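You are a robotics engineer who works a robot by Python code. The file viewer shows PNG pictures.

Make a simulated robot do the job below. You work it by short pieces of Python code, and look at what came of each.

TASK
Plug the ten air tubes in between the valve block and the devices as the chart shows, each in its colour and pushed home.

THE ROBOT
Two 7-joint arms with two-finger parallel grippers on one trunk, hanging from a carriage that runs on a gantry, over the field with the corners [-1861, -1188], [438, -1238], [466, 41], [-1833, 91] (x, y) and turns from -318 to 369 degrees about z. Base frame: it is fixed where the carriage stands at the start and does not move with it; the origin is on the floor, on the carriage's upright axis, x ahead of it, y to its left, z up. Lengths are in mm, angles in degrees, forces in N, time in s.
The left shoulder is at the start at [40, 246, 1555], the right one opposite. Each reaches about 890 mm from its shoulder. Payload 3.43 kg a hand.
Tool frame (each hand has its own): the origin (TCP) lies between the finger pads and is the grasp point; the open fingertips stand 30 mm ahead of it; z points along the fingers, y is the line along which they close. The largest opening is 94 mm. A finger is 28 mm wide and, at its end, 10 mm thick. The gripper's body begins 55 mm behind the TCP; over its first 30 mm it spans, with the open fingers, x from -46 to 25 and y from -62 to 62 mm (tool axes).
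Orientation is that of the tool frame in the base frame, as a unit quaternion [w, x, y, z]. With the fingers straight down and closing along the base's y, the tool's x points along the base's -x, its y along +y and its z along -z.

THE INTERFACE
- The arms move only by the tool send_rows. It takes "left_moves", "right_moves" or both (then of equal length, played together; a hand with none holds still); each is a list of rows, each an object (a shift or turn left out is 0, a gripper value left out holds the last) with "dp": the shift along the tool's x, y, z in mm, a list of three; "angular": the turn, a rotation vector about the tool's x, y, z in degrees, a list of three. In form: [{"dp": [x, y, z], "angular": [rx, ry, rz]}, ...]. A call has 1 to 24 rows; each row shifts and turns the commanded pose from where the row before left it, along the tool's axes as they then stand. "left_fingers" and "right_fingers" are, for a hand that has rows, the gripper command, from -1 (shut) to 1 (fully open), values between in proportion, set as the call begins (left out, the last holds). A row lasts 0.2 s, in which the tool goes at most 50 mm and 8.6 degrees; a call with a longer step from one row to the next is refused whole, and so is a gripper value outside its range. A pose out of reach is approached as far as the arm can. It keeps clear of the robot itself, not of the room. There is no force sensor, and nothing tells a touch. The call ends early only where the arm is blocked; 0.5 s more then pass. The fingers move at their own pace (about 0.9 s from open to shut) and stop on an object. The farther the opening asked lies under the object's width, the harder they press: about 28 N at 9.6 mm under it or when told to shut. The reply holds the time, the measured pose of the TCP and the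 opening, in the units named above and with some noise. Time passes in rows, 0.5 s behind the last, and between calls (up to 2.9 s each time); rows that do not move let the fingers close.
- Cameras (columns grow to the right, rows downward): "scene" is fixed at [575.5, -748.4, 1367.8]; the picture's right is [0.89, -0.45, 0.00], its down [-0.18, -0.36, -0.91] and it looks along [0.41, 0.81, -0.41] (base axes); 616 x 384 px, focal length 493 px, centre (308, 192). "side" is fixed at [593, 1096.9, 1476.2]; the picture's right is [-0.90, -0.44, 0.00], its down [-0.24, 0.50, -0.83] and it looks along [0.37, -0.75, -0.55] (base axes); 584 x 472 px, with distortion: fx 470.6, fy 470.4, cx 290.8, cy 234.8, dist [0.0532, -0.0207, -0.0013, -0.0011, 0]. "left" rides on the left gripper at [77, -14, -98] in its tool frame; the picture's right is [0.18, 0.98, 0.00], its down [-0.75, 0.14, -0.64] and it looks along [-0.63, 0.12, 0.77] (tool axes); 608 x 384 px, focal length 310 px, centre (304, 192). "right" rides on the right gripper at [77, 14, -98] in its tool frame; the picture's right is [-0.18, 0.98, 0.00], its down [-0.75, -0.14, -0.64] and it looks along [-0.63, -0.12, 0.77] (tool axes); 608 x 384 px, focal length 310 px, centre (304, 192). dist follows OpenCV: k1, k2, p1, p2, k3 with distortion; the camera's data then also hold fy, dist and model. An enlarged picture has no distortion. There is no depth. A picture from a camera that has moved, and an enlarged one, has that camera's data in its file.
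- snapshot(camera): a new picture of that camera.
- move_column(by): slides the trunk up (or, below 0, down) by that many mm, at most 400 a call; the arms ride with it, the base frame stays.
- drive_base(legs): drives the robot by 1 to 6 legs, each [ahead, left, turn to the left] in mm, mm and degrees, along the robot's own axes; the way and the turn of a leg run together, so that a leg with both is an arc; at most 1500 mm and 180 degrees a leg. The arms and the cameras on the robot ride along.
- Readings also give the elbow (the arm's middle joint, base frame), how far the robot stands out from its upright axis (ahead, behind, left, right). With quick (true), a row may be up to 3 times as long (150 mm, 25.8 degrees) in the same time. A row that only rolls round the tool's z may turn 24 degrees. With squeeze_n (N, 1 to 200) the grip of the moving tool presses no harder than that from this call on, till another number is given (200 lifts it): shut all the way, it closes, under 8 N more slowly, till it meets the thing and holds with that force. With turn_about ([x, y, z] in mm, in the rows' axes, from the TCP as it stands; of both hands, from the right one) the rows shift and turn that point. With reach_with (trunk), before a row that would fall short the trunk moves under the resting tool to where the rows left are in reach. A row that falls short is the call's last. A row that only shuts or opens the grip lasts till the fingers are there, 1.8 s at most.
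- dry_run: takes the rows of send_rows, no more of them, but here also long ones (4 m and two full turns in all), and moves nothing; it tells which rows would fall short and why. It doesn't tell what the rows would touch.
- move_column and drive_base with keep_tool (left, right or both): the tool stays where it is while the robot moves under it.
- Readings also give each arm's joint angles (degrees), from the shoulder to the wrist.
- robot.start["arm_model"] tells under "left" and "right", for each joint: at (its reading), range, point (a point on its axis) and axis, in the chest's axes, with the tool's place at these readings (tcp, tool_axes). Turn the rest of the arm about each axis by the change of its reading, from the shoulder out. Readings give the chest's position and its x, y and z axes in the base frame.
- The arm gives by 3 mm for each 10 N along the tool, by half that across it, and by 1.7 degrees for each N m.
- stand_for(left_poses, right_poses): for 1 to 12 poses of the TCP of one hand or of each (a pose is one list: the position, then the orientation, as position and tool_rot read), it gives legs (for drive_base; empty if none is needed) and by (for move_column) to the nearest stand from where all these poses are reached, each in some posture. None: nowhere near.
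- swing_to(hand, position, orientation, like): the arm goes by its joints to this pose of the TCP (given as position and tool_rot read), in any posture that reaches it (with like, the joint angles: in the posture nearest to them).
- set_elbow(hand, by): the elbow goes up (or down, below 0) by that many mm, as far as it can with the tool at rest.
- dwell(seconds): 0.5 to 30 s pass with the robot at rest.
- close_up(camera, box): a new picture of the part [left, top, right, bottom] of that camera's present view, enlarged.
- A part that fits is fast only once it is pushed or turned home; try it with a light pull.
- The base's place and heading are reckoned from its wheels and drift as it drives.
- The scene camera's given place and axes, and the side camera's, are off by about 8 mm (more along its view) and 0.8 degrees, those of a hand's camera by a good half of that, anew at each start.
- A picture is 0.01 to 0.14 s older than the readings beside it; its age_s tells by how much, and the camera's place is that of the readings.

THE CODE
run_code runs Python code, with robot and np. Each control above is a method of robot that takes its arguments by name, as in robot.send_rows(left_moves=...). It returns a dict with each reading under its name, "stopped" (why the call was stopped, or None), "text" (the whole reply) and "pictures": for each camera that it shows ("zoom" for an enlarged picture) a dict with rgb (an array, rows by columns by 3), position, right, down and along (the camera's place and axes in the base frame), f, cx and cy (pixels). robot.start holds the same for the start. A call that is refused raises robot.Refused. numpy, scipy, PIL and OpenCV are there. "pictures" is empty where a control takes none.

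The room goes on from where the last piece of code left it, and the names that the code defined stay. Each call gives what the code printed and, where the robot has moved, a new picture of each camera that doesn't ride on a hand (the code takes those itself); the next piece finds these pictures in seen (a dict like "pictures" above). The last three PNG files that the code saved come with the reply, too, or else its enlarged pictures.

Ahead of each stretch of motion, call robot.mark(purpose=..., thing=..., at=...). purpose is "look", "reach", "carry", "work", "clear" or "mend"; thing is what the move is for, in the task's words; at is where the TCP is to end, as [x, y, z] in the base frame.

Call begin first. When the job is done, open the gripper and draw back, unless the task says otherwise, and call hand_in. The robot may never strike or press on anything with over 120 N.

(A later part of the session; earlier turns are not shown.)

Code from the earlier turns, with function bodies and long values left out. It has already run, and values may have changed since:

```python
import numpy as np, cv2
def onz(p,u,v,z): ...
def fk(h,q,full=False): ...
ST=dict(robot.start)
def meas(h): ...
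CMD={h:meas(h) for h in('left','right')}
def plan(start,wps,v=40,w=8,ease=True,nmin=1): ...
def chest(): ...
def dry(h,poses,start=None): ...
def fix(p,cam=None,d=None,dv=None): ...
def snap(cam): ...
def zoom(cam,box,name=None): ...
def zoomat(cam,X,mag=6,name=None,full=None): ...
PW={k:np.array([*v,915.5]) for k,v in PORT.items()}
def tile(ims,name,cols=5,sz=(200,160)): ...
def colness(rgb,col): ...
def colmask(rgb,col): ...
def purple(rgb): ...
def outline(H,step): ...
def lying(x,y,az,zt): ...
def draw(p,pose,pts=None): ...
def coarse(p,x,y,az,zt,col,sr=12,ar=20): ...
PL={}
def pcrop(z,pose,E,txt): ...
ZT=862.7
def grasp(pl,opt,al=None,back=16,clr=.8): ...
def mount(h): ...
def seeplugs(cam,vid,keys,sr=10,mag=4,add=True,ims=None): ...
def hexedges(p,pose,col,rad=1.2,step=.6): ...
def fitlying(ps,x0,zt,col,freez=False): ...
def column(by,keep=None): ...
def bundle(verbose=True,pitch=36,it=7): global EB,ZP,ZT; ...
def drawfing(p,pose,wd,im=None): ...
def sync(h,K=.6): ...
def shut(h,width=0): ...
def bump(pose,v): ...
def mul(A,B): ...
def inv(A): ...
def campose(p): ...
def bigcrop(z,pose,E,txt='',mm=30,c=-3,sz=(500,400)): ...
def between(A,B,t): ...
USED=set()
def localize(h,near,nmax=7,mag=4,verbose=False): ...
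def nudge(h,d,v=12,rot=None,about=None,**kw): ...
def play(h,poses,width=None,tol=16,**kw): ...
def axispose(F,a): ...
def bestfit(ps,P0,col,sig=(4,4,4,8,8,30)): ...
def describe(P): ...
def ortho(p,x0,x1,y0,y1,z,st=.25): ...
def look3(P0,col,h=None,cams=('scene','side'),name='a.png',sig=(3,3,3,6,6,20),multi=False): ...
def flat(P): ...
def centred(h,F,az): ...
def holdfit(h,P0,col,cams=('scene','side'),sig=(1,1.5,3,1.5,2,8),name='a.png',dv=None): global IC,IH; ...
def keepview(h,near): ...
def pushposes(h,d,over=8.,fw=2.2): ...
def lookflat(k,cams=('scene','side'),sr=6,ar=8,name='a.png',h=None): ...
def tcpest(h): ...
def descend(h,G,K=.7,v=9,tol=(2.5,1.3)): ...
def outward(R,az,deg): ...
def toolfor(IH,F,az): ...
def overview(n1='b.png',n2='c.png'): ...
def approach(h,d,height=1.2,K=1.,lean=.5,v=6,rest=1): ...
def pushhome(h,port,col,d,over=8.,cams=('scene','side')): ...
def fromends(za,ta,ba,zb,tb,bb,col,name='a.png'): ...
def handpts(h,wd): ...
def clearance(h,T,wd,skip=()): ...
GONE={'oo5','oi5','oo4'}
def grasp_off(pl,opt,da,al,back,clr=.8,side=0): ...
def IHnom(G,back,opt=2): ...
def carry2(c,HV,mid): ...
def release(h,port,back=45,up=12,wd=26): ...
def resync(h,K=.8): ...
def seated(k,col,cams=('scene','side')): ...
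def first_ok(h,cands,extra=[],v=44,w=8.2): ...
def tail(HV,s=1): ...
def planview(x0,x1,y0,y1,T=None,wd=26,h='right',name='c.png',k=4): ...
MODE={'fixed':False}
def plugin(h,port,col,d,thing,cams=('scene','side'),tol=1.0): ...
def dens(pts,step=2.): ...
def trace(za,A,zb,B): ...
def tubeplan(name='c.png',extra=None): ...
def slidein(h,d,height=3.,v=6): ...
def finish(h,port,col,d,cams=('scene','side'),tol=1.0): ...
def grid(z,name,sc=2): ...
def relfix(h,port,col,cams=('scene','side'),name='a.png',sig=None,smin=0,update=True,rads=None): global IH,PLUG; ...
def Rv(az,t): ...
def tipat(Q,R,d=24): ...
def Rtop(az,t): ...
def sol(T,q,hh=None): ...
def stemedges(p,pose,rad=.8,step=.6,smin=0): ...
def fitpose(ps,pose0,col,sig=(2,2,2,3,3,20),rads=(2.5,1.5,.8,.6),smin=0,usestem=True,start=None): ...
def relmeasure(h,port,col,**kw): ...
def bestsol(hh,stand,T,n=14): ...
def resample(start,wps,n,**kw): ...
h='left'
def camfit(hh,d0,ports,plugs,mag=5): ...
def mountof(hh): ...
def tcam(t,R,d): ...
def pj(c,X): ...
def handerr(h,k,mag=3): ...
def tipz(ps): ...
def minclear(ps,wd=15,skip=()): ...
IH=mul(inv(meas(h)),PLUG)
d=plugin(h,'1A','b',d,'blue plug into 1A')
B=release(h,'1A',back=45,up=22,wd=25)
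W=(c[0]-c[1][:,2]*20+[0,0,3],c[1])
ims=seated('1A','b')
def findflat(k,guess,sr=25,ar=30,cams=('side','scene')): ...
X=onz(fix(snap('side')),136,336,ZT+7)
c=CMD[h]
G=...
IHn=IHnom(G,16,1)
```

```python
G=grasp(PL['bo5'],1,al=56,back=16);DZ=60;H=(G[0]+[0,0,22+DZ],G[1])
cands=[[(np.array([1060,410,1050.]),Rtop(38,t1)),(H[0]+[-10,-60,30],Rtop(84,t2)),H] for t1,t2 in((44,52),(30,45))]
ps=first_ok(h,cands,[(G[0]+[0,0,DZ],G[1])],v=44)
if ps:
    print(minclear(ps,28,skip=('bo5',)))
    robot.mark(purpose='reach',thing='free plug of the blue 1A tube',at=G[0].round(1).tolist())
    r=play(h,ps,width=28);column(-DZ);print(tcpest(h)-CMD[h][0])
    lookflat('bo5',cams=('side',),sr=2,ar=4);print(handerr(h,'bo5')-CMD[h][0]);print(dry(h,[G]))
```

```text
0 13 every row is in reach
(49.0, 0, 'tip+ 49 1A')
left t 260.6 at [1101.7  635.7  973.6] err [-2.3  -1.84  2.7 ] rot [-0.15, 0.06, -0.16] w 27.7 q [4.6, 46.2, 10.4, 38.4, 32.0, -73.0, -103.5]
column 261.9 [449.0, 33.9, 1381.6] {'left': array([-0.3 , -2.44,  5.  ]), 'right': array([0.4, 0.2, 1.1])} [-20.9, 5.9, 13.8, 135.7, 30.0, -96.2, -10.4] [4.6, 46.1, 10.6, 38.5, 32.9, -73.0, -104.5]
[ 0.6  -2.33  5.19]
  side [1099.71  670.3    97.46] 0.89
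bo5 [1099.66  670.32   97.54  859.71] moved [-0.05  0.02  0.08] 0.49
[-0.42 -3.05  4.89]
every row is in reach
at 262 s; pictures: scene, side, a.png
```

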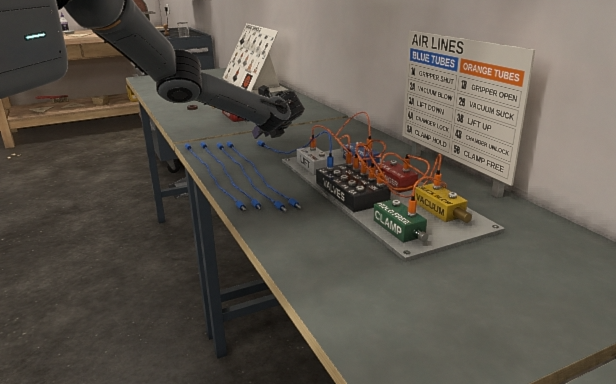

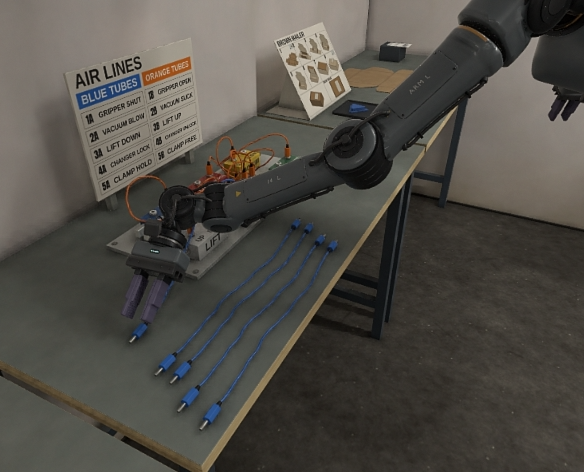

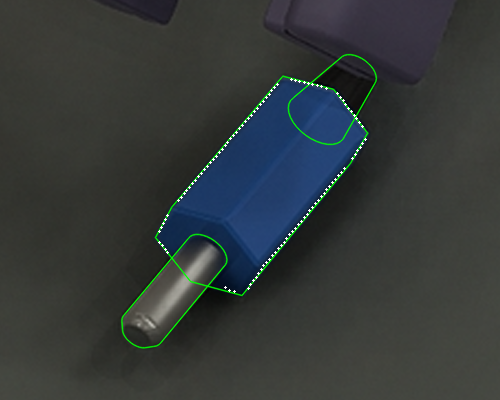

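```python
cpos,Rc=chest();p,R,Pj,A=fk(h,np.array(ST[h+'_joint angles']),True);print([(Rc@x+cpos).round().tolist() for x in Pj[3:]])
tile([zoom('scene',[240,80,350,180])['rgb'],zoom('side',[120,170,260,290])['rgb']],'a.png',2,(616,440))
```

```text
[[815.0, 378.0, 1154.0], [1058.0, 438.0, 1020.0], [1127.0, 476.0, 1022.0], [1121.0, 521.0, 991.0]]
at 262 s; pictures: a.png
```

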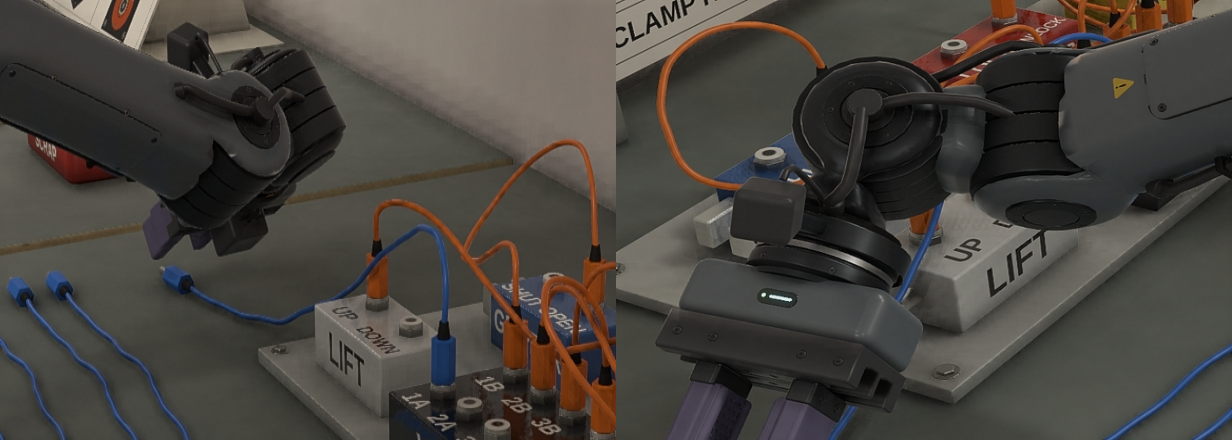

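```python
def pick(h,k,G,da=0,K=.8,cams=('scene','side')):
    ok,e=descend(h,G,K=K)
    e2=handerr(h,k)-G[0];print('  by hand camera',e2);ez=.5*(e[2]+e2[2])
    s=G[1][:,2].copy();s[2]=0;s/=np.linalg.norm(s);ea=.5*(e+e2)@s
    if abs(.5*(e+e2)@G[1][:,1])>4 or ez<-1.8 or abs(ea)>4 or ez>6: print('CHECK');return None
    if ez>1.5 or abs(ea)>2.5:
        c=CMD[h];play(h,[(c[0]+[0,0,-max(ez-.2,0)]-s*ea,c[1])])
    shut(h);P=holdfit(h,centred(h,lying(*PL[k],ZT)[0],PL[k][2]+da),k[0],cams=cams);GONE.add(k);return P
P=pick(h,'bo5',G)
```

```text
left t 263.2 at [1102.4  638.1  888.1] err [-1.6   0.56 -0.8 ] rot [-0.15, -0.01, -0.38] w 27.7 q [10.7, 45.5, 7.1, 28.3, 28.2, -66.9, -98.8]
  off: along 0.4 side -1.4 up -0.8
  by hand camera [-1.64 -0.88 -0.59]
grip 263.9 14.6 [-1.3   0.16 -0.7 ]
front [1097.85  670.07  866.35] h 6.6 az 97.8 pitch -0.5 roll -1.8
  hand view off by [ 0.72  0.22  0.45 -0.4  -0.17  0.8 ]
  in tool [ 0.28 -0.82 39.34] [ 0.55 -0.01  0.83] 33.630918205653344
at 264 s; pictures: scene, side, a.png
```

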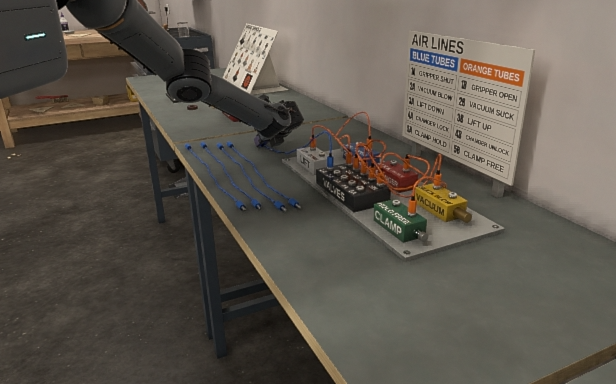

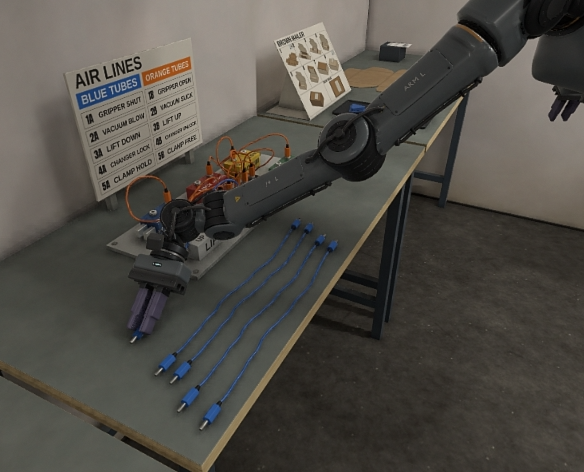

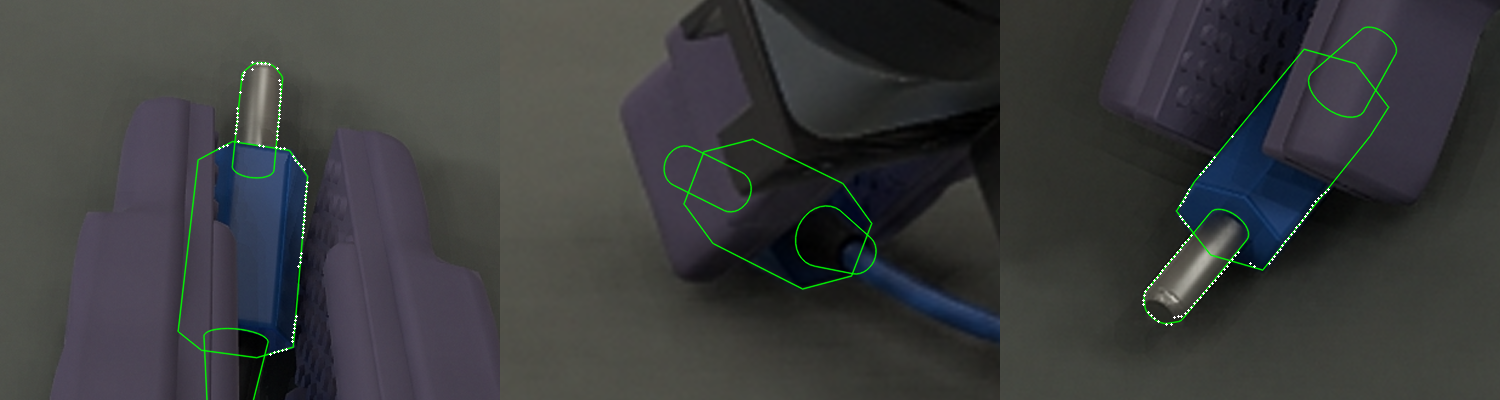

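```python
c=CMD[h]
def show(ps,port,every=2):
    for p,R in ps[::-1][::every][::-1]: 
        P=mul((p,R),IH);b=P[0]-36*P[1][:,2];print((P[0]+16*P[1][:,2]).round(),round(np.linalg.norm(b-PW[port]-[0,0,36])),end=' | ')
    print(minclear(ps[1:]))
HB=toolfor(IH,[1310,365,1075],0);W3=toolfor(IH,[1255,440,1125],-20)
cands=[[(c[0]+[4,-32,46],between(c,W3,f1)),(np.array([1150,540,1075.]),between(c,W3,f2)),W3,HB] for f1,f2 in((.15,.68),(.25,.8))]
ps=first_ok(h,cands,[toolfor(IH,PW['SHUT']+[0,0,-8],5)],v=40)
if ps:
    show(ps,'1A')
    robot.mark(purpose='carry',thing='blue plug of the 1A tube to GRIPPER SHUT',at=toolfor(IH,PW['SHUT']+[0,0,24],5)[0].round(1).tolist())
    r=play(h,ps)
    zoom('scene',[270,50,440,200],'b.png');zoom('side',[110,80,290,260],'c.png')
```

```text
0 17 every row is in reach
[1097.  672.  879.] 370 | [1101.  637.  915.] 332 | [1111.  611.  948.] 311 | [1127.  585.  981.] 300 | [1149.  555. 1017.] 295 | [1188.  511. 1064.] 295 | [1241.  455. 1105.] 303 | [1286.  400. 1093.] 284 | [1310.  364. 1059.] 261 | (55.0, 0, 'finger- 55 table')
left t 268.3 at [1288.1  365.3 1109.7] err [-0.35  0.05  1.79] rot [0.1, -0.3, 0.06] w 14.2 q [49.2, 22.2, 51.4, 67.4, 58.4, -73.4, -83.5]
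at 268 s; pictures: scene, side, b.png, c.png
```

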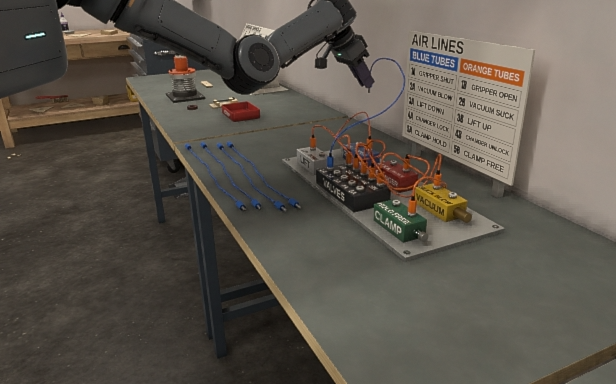

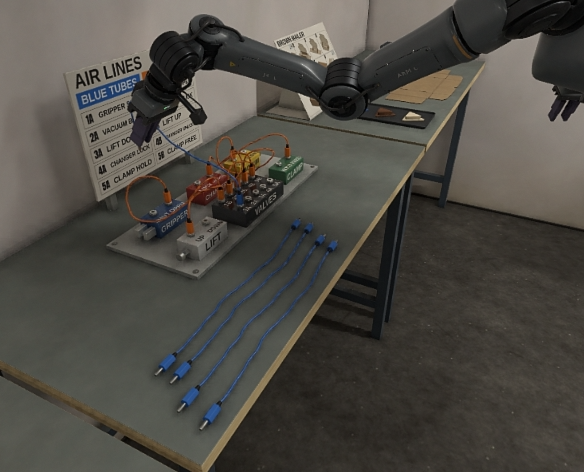

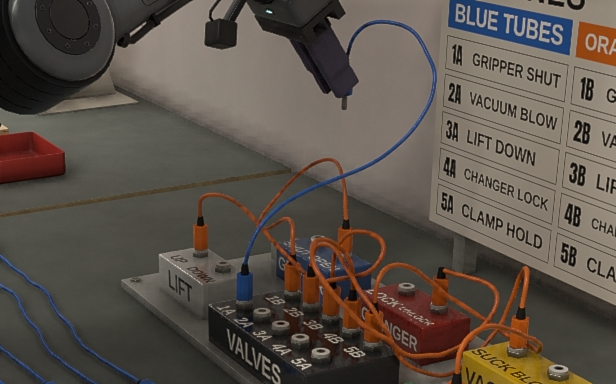

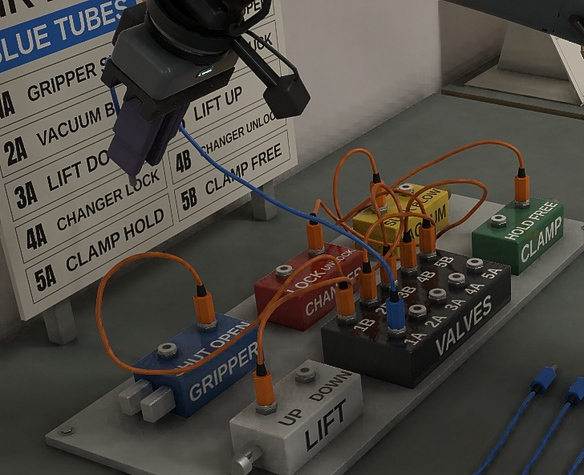

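```python
resync(h,.6);MODE['nohand']=False
HV=toolfor(IH,PW['SHUT']+[-4,0,25],6)
ps=plan(CMD[h],[toolfor(IH,PW['SHUT']+[-9,-2,100],4),(HV[0]+[-3,0,30],HV[1]),HV],v=24);print(dry(h,ps+[toolfor(IH,PW['SHUT']+[0,0,-8],6)]),minclear(ps))
r=play(h,ps+[ps[-1]])
d=relmeasure(h,'SHUT','b',sig=(1.2,1.2,1.2,.5,.5,1.5),rads=(2,1.2,.8,.6))
zoom('scene',[280,80,440,200],'b.png');zoom('side',[110,110,280,260],'c.png')
```

```text
every row is in reach (31.0, 6, 'tip- 31 OPEN')
left t 270.1 at [1263.7  375.7  974.3] err [-1.93 -3.1  -1.59] rot [0.23, 0.1, -0.03] w 14.2 q [46.7, 13.5, 72.5, 66.1, 40.0, -56.0, -77.7]
  hand [-6.56 -1.24  8.41] fixed [-7.75 -1.23  8.98] all [-7.63 -1.44  8.96] shift [ 1.01 -0.02 -0.65 -0.32  0.47  0.39] [67, 31, 25] lean [-0.28  0.72]
at 270 s; pictures: scene, side, a.png, b.png, c.png
```

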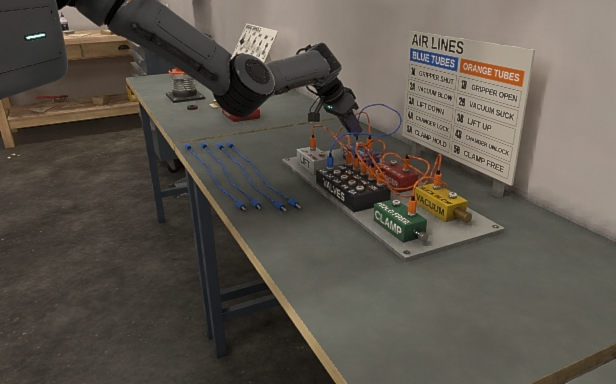

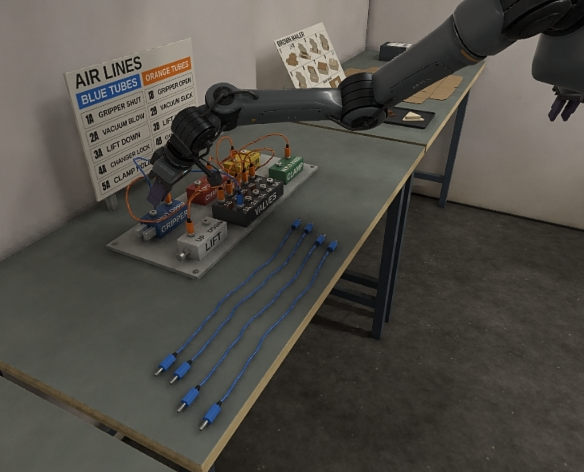

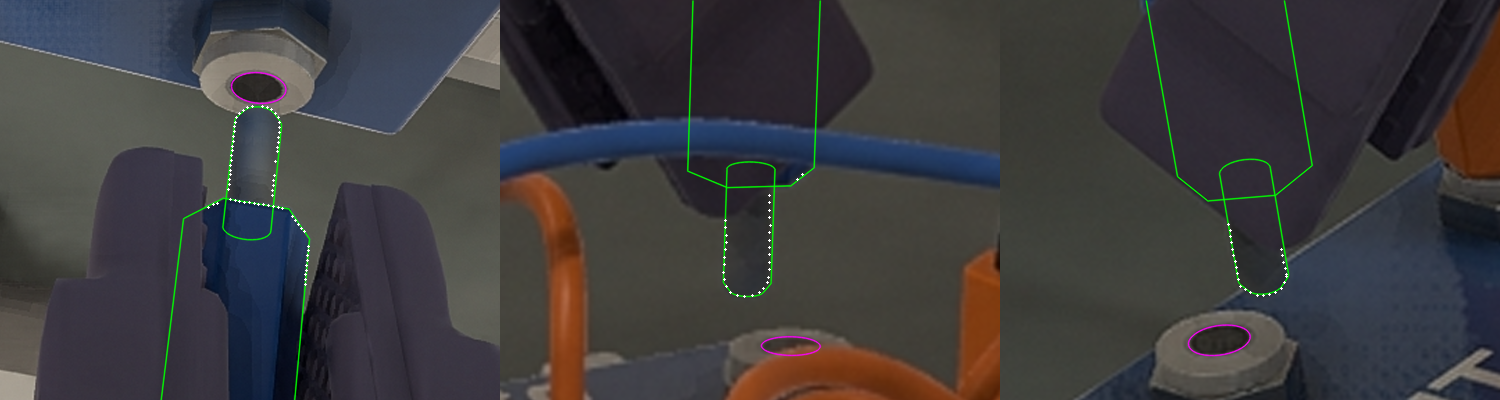

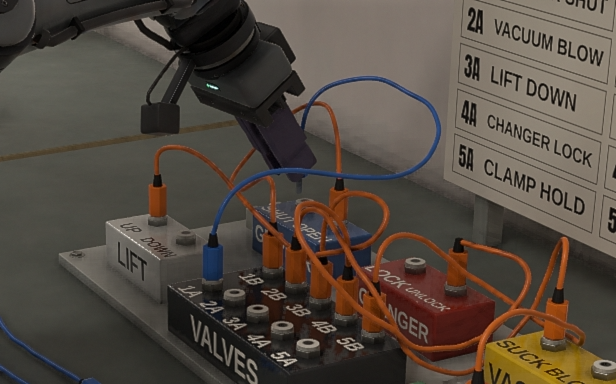

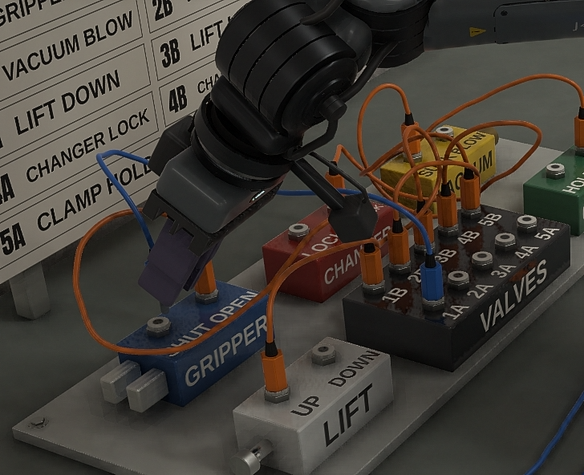

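```python
MODE['fixed']=True
d=plugin(h,'SHUT','b',np.array([-7.75,-1.3,9.]),'blue plug into GRIPPER SHUT');print(d,USED)
```

```text
left t 271.3 at [1271.   379.4  969.6] err [-1.17 -0.68  0.54] rot [-0.09, -0.01, -0.12] w 14.2 q [47.4, 15.0, 74.0, 62.9, 37.7, -54.7, -76.4]
  hand [-0.1  -0.16  2.24] fixed [-1.15  0.03  2.09] all [-1.24 -0.41  2.81] shift [ 1.19 -0.2  -0.56 -0.12  0.38  0.08] [72, 30, 14] lean [-0.46  0.16]
left t 272.0 at [1271.9  381.3  968.2] err [-1.36  1.25  0.02] rot [-0.09, -0.01, -0.12] w 14.2 q [47.4, 15.1, 74.2, 62.6, 37.5, -54.6, -76.3]
  hand [-1.25  1.07  0.74] fixed [-0.31  1.91  0.27] all [-0.82  1.16  0.51] shift [-0.54  0.05  0.29  0.04  0.14 -0.  ] [75, 32, 19] lean [-0.67  0.05]
left t 272.7 at [1270.   378.3  967.6] err [-3.56  0.07 -0.8 ] rot [-0.09, -0.01, -0.12] w 14.2 q [47.4, 14.9, 74.1, 62.8, 37.6, -54.5, -76.3]
  hand [-1.25 -0.97  1.25] fixed [-0.16 -0.01  0.25] all [-0.53 -0.77  0.85] shift [-0.76  0.14  0.44 -0.01  0.24 -0.  ] [74, 28, 16] lean [-0.86  0.09]
left t 273.8 at [1270.9  378.6  961.7] err [-2.8   0.36  0.55] rot [-0.09, -0.01, -0.12] w 14.2 q [47.3, 14.9, 74.9, 62.0, 36.4, -53.9, -75.8]
  entered: asked 7.3 went 5.6
  hand [ 0.88 -0.7  -4.75] all [ 0.17 -0.88 -4.36] shift [ 0.64 -0.09 -0.37 -0.11 -0.09  0.05] [33, 5, 1] lean [-0.82  0.06]
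left t 275.1 at [1271.   379.3  950.1] err [-2.7   1.06  8.59] rot [-0.26, -1.0, -0.19] w 14.4 q [46.9, 14.6, 77.1, 61.4, 33.1, -52.5, -74.8]
  hand [  1.1   -0.83 -16.92] all [  0.89  -0.89 -16.8 ] shift [ 0.18  0.01 -0.15 -0.08 -0.04 -0.15] [35, 4, 0] lean [ 0.01 -0.02]
left t 275.8 at [1271.5  379.1  950.4] err [-2.2   0.86 -1.31] rot [-0.11, -0.27, -0.01] w 14.4 q [46.9, 14.9, 76.1, 60.8, 34.1, -52.5, -74.6]
  hand [  2.58  -0.44 -16.87] all [  2.12  -0.58 -16.63] shift [ 0.38  0.03 -0.3  -0.04 -0.06 -0.25] [34, 3, 5] lean [-0.56  0.05]
HOME SHUT
[  2.12  -0.58 -16.63] {'UNLOCK', 'SUCK', 'OPEN', '2B', '3B', '1A', 'FREE', '5B', 'UP', '1B', 'SHUT', '4B'}
at 276 s; pictures: scene, side, a.png
```

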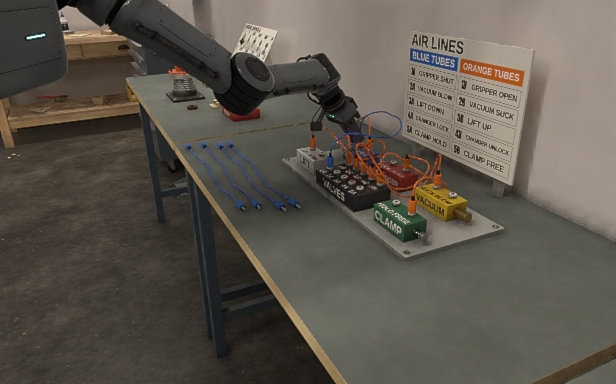

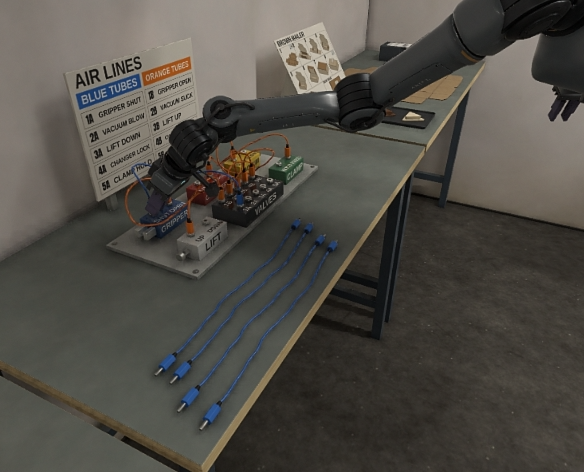

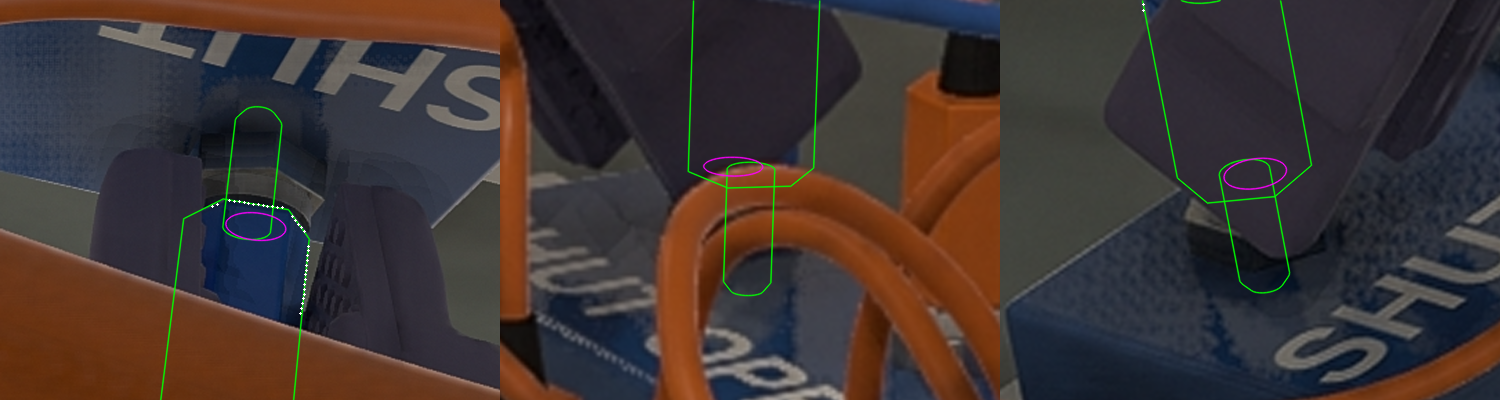

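```python
MODE['fixed']=False
B=release(h,'SHUT',back=60,up=40,wd=26)
lookflat('bi4',sr=3,ar=6)
def topick(k,opt,al,back,da=0,mids=None,v=42,hov=22):
    G=grasp_off(PL[k],opt,da,al,back);H=(G[0]+[0,0,hov],G[1]);c=CMD[h];print(clearance(h,G,28,skip=(k,)))
    W=(c[0]-c[1][:,2]*24+[0,0,8],c[1]);B=(c[0]-c[1][:,2]*62+[0,0,45],between(c,H,.04))
    ps=first_ok(h,[[W,B]+m(c,H)+[H] for m in mids],[G],v=v)
    if ps: print(minclear(ps[2:-2],28,skip=(k,)))
    return G,ps
mids=[lambda c,H:[(np.array([1110,310,1075.]),between(c,H,.45)),(H[0]+[8,12,62],between(c,H,.92))],
      lambda c,H:[(np.array([1110,310,1075.]),Rv(-35,20)),(H[0]+[8,12,62],Rv(-80,36))]]
G,ps=topick('bi4',2,45,19,mids=mids)
```

```text
grip 276.6 25.5 [-3.2   1.46 -1.11]
  scene [1005.89  197.14  -88.87] 0.73
  side [1006.89  199.14  -84.87] 0.79
bi4 [1006.95  198.08  -86.79  859.58] moved [ 0.06 -0.06  0.08] 0.5
tip- 3 bi3; finger- 12 bi3; tip+ 41 bi3; finger+ 21 table; body 46 valve; box 81 bi3; wrist 84 table; camera 25 table
0 15 every row is in reach
(68.0, 10, 'tip+ 68 valve')
at 277 s; pictures: scene, side, a.png
```

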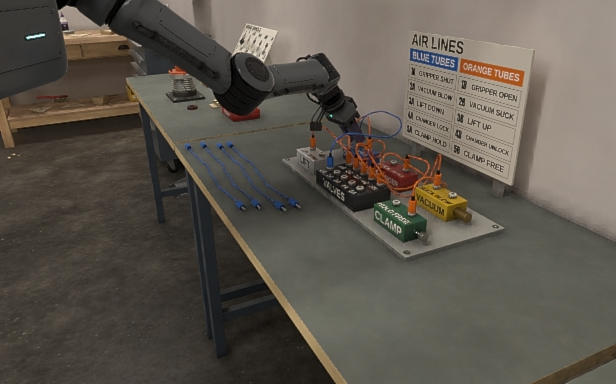

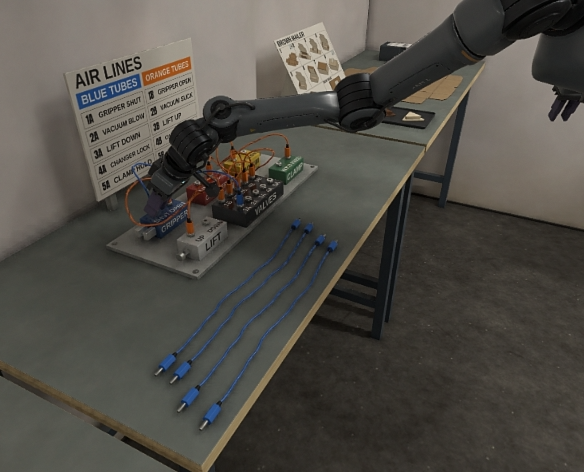

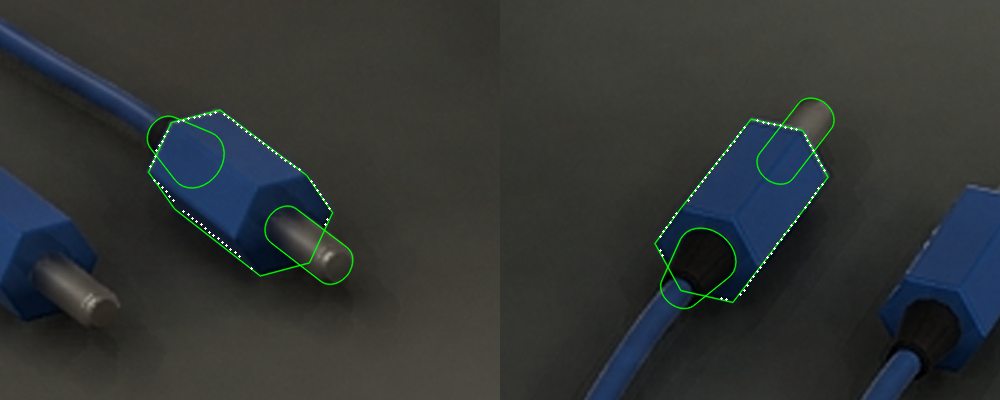

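```python
robot.mark(purpose='clear',thing='plug in GRIPPER SHUT',at=ps[3][0].round(1).tolist())
r=play(h,ps[:4]) if False else None
robot.mark(purpose='reach',thing='inner plug of the second blue tube',at=G[0].round(1).tolist())
r=play(h,ps+[ps[-1]]);print(tcpest(h)-CMD[h][0],handerr(h,'bi4')-CMD[h][0])
tile(seated('SHUT','b'),'a.png',2,(350,350));overview()
```

```text
left t 282.1 at [1003.   230.8  911.1] err [-2.25  2.45 -2.53] rot [0.17, 0.12, -0.19] w 25.5 q [-30.3, 51.8, 22.4, 87.3, -63.8, 12.2, 12.6]
[-2.87  2.31 -2.51] [-3.9   3.39 -2.  ]
SHUT face above collar 0.05 (sd 0.15) xy [0.19 0.04] lean [-1.34 -0.73]
at 282 s; pictures: scene, side, a.png, b.png, c.png
```

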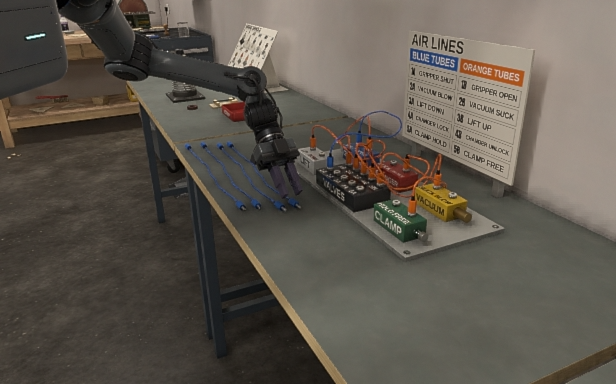

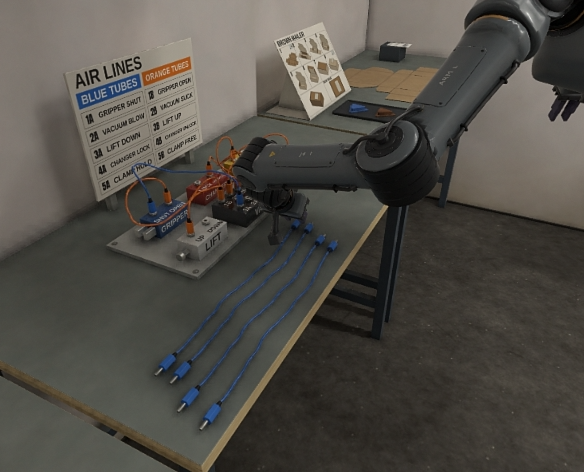

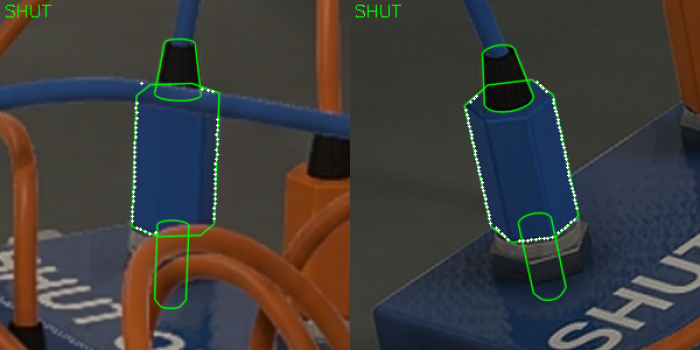

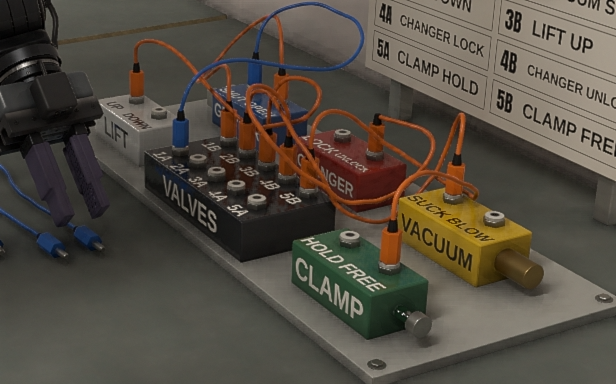

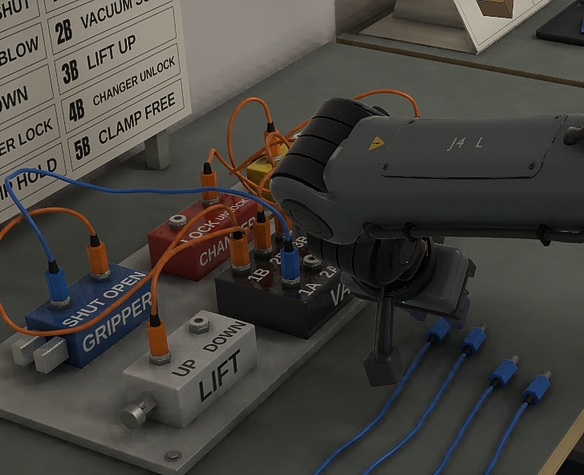

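```python
P=pick(h,'bi4',G,K=.85)
```

```text
left t 283.3 at [1004.8  226.3  893.5] err [-0.45 -2.05  1.87] rot [0.1, 0.1, -0.01] w 25.5 q [-27.6, 51.4, 18.7, 84.4, -62.5, 12.1, 10.9]
  off: along 1.8 side -0.3 up 2.2
  by hand camera [-1.1  -2.33  2.05]
left t 283.8 at [1004.9  228.6  890.8] err [-0.24 -1.75  1.11] rot [0.15, 0.06, 0.1] w 25.5 q [-27.5, 51.4, 18.5, 83.8, -62.4, 12.4, 10.5]
grip 284.6 14.4 [-0.24 -1.75  1.11]
front [1005.12  198.2   866.81] h 7.1 az -87.0 pitch -0.2 roll 2.6
  hand view off by [-0.02 -0.69 -0.88  0.02  0.16 -2.94]
  in tool [-4.6  -1.51 38.42] [-0.71 -0.    0.71] -44.90158686584396
at 285 s; pictures: scene, side, a.png
```

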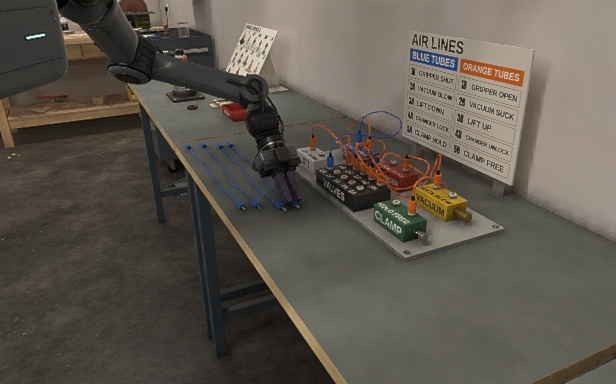

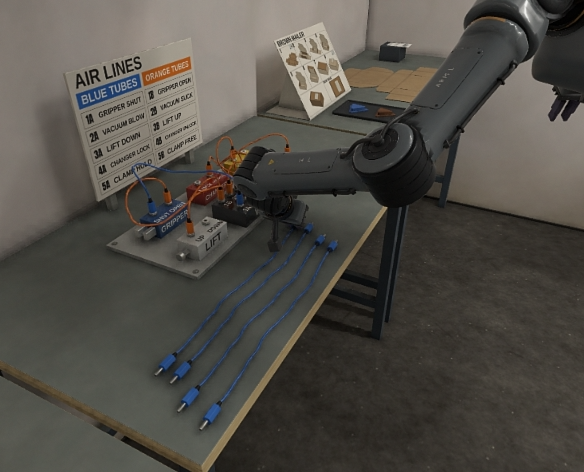

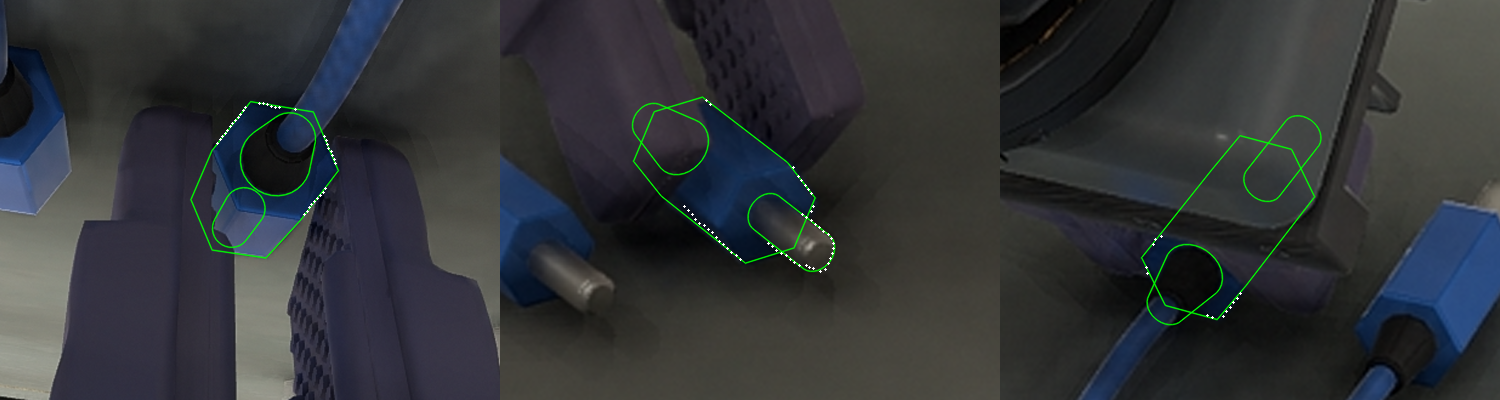

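```python
def toA(port,az=0,short=0,zmid=1005):
    resync(h,.5);c=CMD[h];HV=toolfor(IH,PW[port]+[-short,0,25],az);mid=.5*(c[0]+HV[0])
    cands=[[(c[0]+[0,3,48],between(c,HV,.06)),(np.array([mid[0]-8,mid[1],zm]),between(c,HV,f)),(HV[0]+[-14,0,22],between(c,HV,.97)),HV] for zm,f in((zmid,.62),(zmid+40,.55),(zmid,.8))]
    ps=first_ok(h,cands,[toolfor(IH,PW[port]+[0,0,-8],az)],v=40)
    if ps: print(minclear(ps[1:]),[(p+R@(IH[0]+16*IH[1][:,2])).round().tolist() for p,R in ps[::3]])
    return HV,ps
HV,ps=toA('2A',0)
if ps:
    robot.mark(purpose='carry',thing='blue plug to 2A',at=HV[0].round(1).tolist())
    r=play(h,ps+[ps[-1]])
    MODE['nohand']=True;d=relmeasure(h,'2A','b');overview()
```

```text
0 17 every row is in reach
(15.0, 15, 'tip- 15 1A') [[1005.0, 186.0, 890.0], [1007.0, 194.0, 934.0], [1024.0, 201.0, 951.0], [1049.0, 210.0, 956.0], [1077.0, 218.0, 953.0], [1120.0, 224.0, 941.0]]
left t 288.6 at [1106.4  221.7  973.2] err [ 0.63 -1.01 -0.24] rot [-0.22, -0.02, 0.04] w 14.4 q [-30.2, 80.2, -6.2, 112.6, -13.9, -49.6, -66.7]
  fixed [ 0.53 -0.37  7.98] shift [ 0.07 -0.24  0.78  0.26  0.12 -0.18] [45, 34] lean [-0.11 -0.28]
at 289 s; pictures: scene, side, a.png, b.png, c.png
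```

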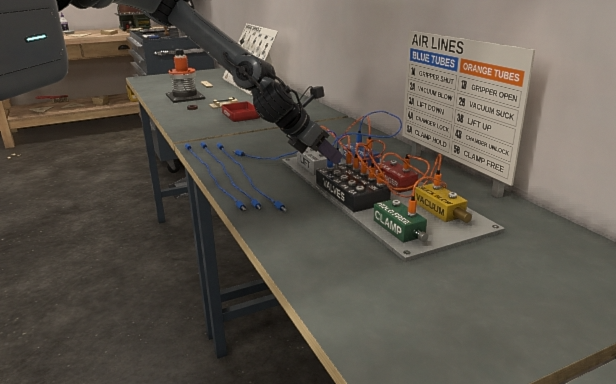

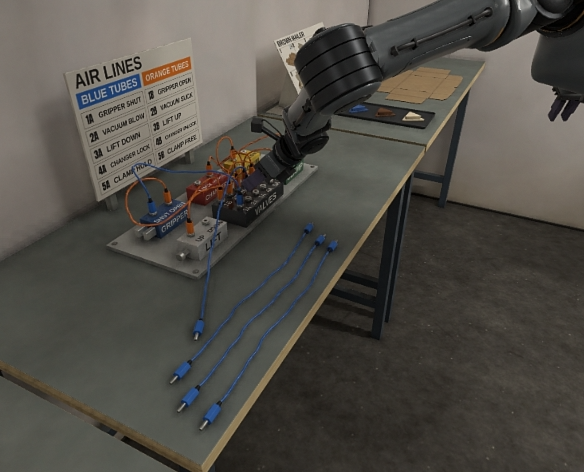

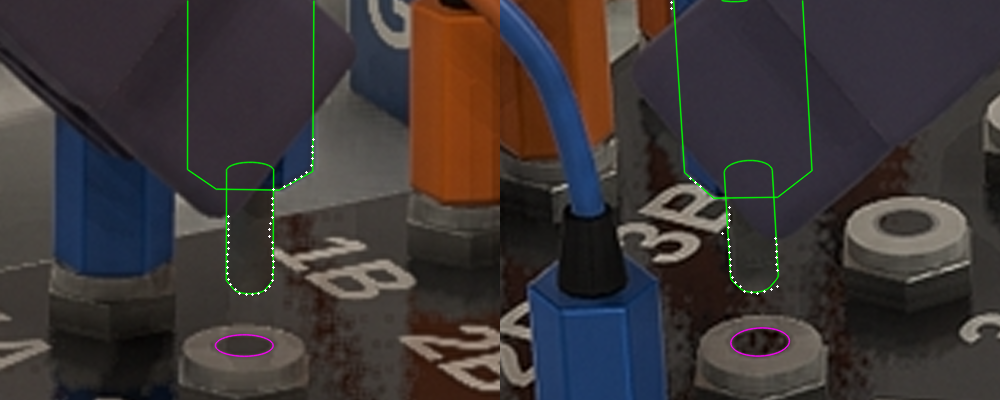

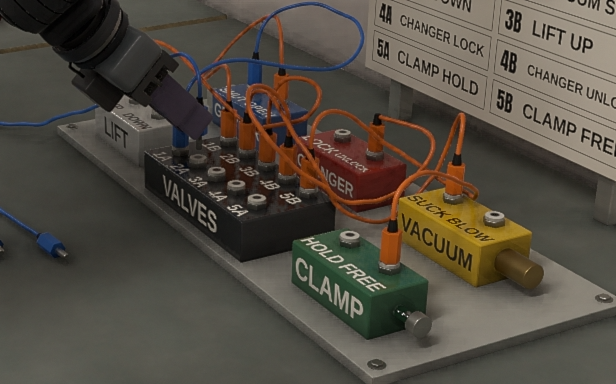

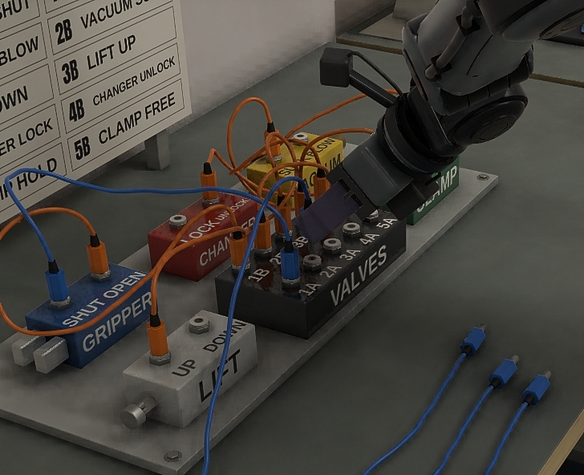

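```python
IH=mul(inv(meas(h)),PLUG)
d=plugin(h,'2A','b',d,'blue plug into 2A',tol=1.2);print(d,USED)
if '2A' in USED:
    B=release(h,'2A',back=45,up=22,wd=24)
    c=CMD[h];W=(c[0]-c[1][:,2]*20+[0,0,3],c[1])
    r=play(h,plan(CMD[h],[W,B],v=25))
    tile(seated('2A','b'),'a.png',2,(350,350))
    X=onz(fix(snap('side')),197,334,ZT+7);findflat('bo4',[X[0],X[1],115]);zoom('side',[130,150,290,350],'c.png')
```

```text
left t 289.7 at [1104.4  221.3  968.1] err [-0.92 -1.58  0.47] rot [-0.06, -0.33, -0.08] w 14.4 q [-28.8, 78.8, -7.9, 112.1, -12.5, -50.3, -69.2]
  fixed [-1.15  0.01  2.03] shift [-0.03  0.58  1.01 -0.01  0.16 -0.08] [45, 35] lean [0.09 0.04]
left t 290.5 at [1105.8  222.9  960. ] err [-0.55  0.03  1.4 ] rot [0.05, -0.33, -0.04] w 14.4 q [-26.7, 76.8, -9.8, 111.0, -11.2, -50.4, -71.9]
  entered: asked 9.0 went 7.9
  fixed [ 0.23  0.28 -5.16] shift [-0.05 -0.86  0.1  -0.02  0.06 -0.12] [13, 11] lean [0.2  0.15]
left t 291.7 at [1104.9  222.6  949.8] err [-1.45 -0.27 10.04] rot [0.07, -1.2, 0.22] w 14.4 q [-24.1, 74.1, -13.8, 109.5, -5.6, -50.8, -77.5]
  fixed [  0.72   0.34 -16.18] shift [-0.71 -0.58  1.31  0.02  0.11 -0.07] [9, 10] lean [1.01 0.13]
left t 292.4 at [1106.1  222.   949.6] err [-0.25 -0.87 -0.36] rot [0.16, -0.33, 0.0] w 14.4 q [-24.4, 74.7, -12.5, 109.5, -8.7, -50.3, -75.4]
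  fixed [  0.61   0.32 -16.3 ] shift [-0.09 -0.    0.84  0.05  0.06 -0.08] [8, 8] lean [0.18 0.19]
HOME 2A
[  0.61   0.32 -16.3 ] {'UNLOCK', 'SUCK', 'OPEN', '2B', '2A', '3B', '1A', 'FREE', '5B', 'UP', '1B', 'SHUT', '4B'}
grip 293.1 23.8 [ 0.85 -1.97 -0.06]
left t 294.4 at [1074.9  221.  1004.3] err [ 0.34 -1.79  0.5 ] rot [-0.29, -0.07, -0.43] w 23.8 q [-34.7, 101.7, -14.2, 121.0, -9.9, -51.3, -45.4]
2A face above collar -0.07 (sd 0.13) xy [ 0.18 -0.1 ] lean [-1.41  0.12]
coarse [1005.25  619.05  113.  ] 0.83
  side [1005.25  619.05  113.  ] 0.83
  scene [1005.25  617.05  113.  ] 0.72
bo4 [1005.72  617.94  114.31  859.6 ] moved [ 0.46 -1.11  1.31] 0.33
at 294 s; pictures: scene, side, a.png, b.png, c.png
```

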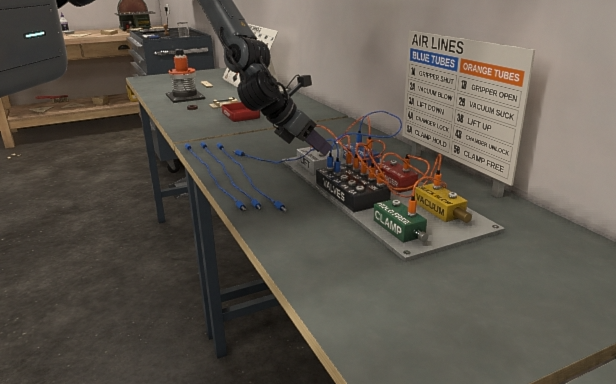

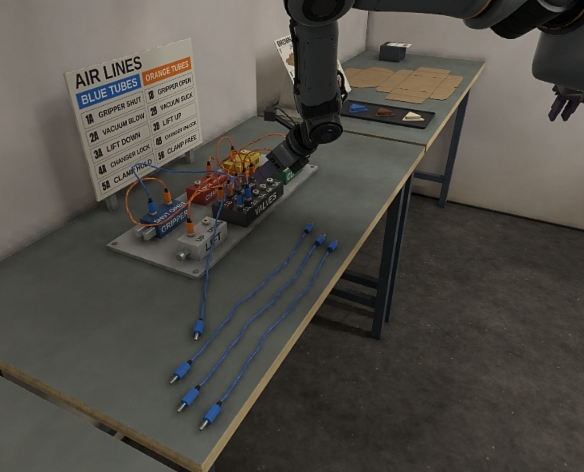

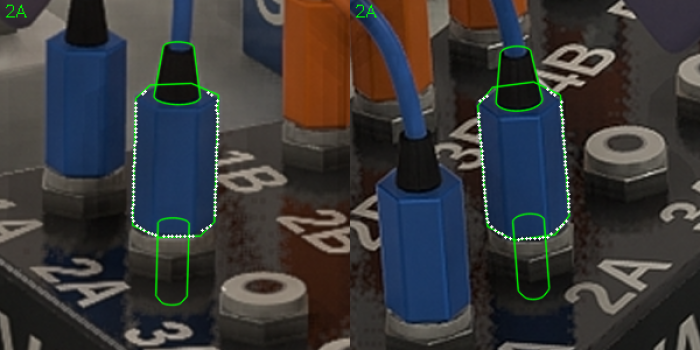

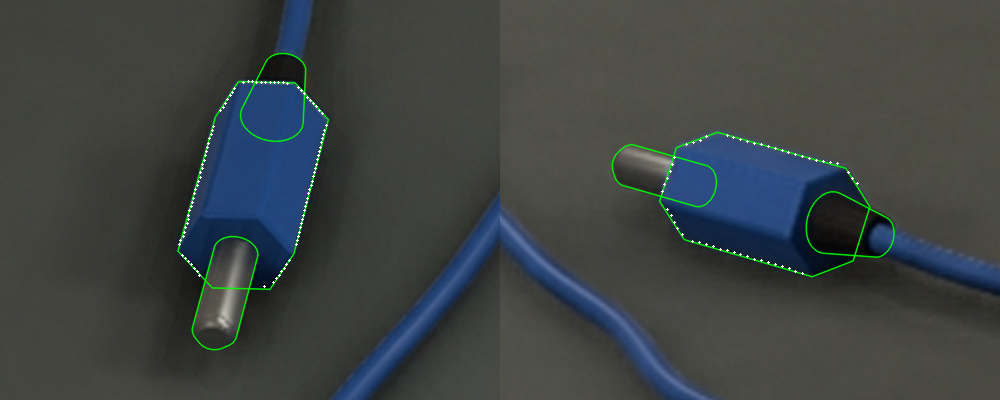

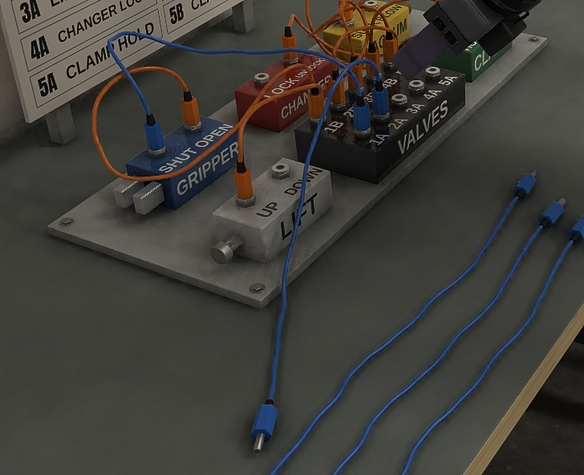

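```python
resync(h);c=CMD[h]
G=grasp(PL['bo4'],1,al=55,back=16);H=(G[0]+[0,0,20],G[1]);print(clearance(h,G,26,skip=('bo4',)))
IHn=IHnom(G,16,1)
Wb=toolfor(IHn,[1200,380,1150],-45);HB=toolfor(IHn,[1320,40,1110],-35)
p2=plan(G,[(G[0]+[12,-28,46],between(G,Wb,.2)),(np.array([1080,500,1075.]),between(G,Wb,.7)),Wb,HB],v=60,w=12)
for t1,t2,z1 in ((44,52,1045),(30,45,1045),(15,35,1045),(15,35,1010)):
    wp=[(np.array([1040,380,z1+0.]),Rtop(40,t1)),(H[0]+[8,-45,50],Rtop(98,t2)),H];ps=plan(c,wp,v=44,w=8.2)
    print(t1,len(ps),dry(h,ps+[G]),'\n    ',dry(h,ps[1::2]+[G]+p2))
for az in (-45,-35,-25,-15,0): print(az,clearance(h,toolfor(IHn,PW['BLOW'],az),26))
```

```text
tip- 62 bo3; finger- 17 table; tip+ 63 bo3; finger+ 17 table; body 41 table; box 23 table; wrist 41 UP; camera 142 table
44 15 left hand would fall short: row 12, 13, 14, 15, 16 (row 12: joint 1 at its end (1 is at the shoulder); short by 22.0 mm and 6.0 degrees; another posture of the arm reaches the last pose; with reach_with the robot looks for a place from which the rows are in reach) 
     left hand would fall short: row 6, 7, 8, 9, 10 (row 6: joint 1 at its end (1 is at the shoulder); short by 23.0 mm and 7.0 degrees; another posture of the arm reaches the last pose; with reach_with the robot looks for a place from which the rows are in reach)
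30 16 every row is in reach 
     every row is in reach
15 18 every row is in reach 
     every row is in reach
15 18 every row is in reach 
     every row is in reach
-45 tip- 10 vacuum; finger- 34 vacuum; tip+ 8 SUCK; finger+ 1 SUCK; body 42 SUCK; box 58 SUCK; wrist 78 5B; camera 21 5B
-35 tip- 10 vacuum; finger- 34 vacuum; tip+ 10 vacuum; finger+ 8 SUCK; body 46 SUCK; box 60 SUCK; wrist 76 5B; camera 43 5B
-25 tip- 10 vacuum; finger- 34 vacuum; tip+ 10 vacuum; finger+ 15 SUCK; body 48 FREE; box 63 SUCK; wrist 77 FREE; camera 57 clamp
-15 tip- 10 vacuum; finger- 34 vacuum; tip+ 10 vacuum; finger+ 19 SUCK; body 49 FREE; box 66 SUCK; wrist 69 FREE; camera 39 FREE
0 tip- 10 vacuum; finger- 34 vacuum; tip+ 10 vacuum; finger+ 23 SUCK; body 58 FREE; box 72 SUCK; wrist 67 FREE; camera 15 FREE
at 294 s; pictures: scene, side
```

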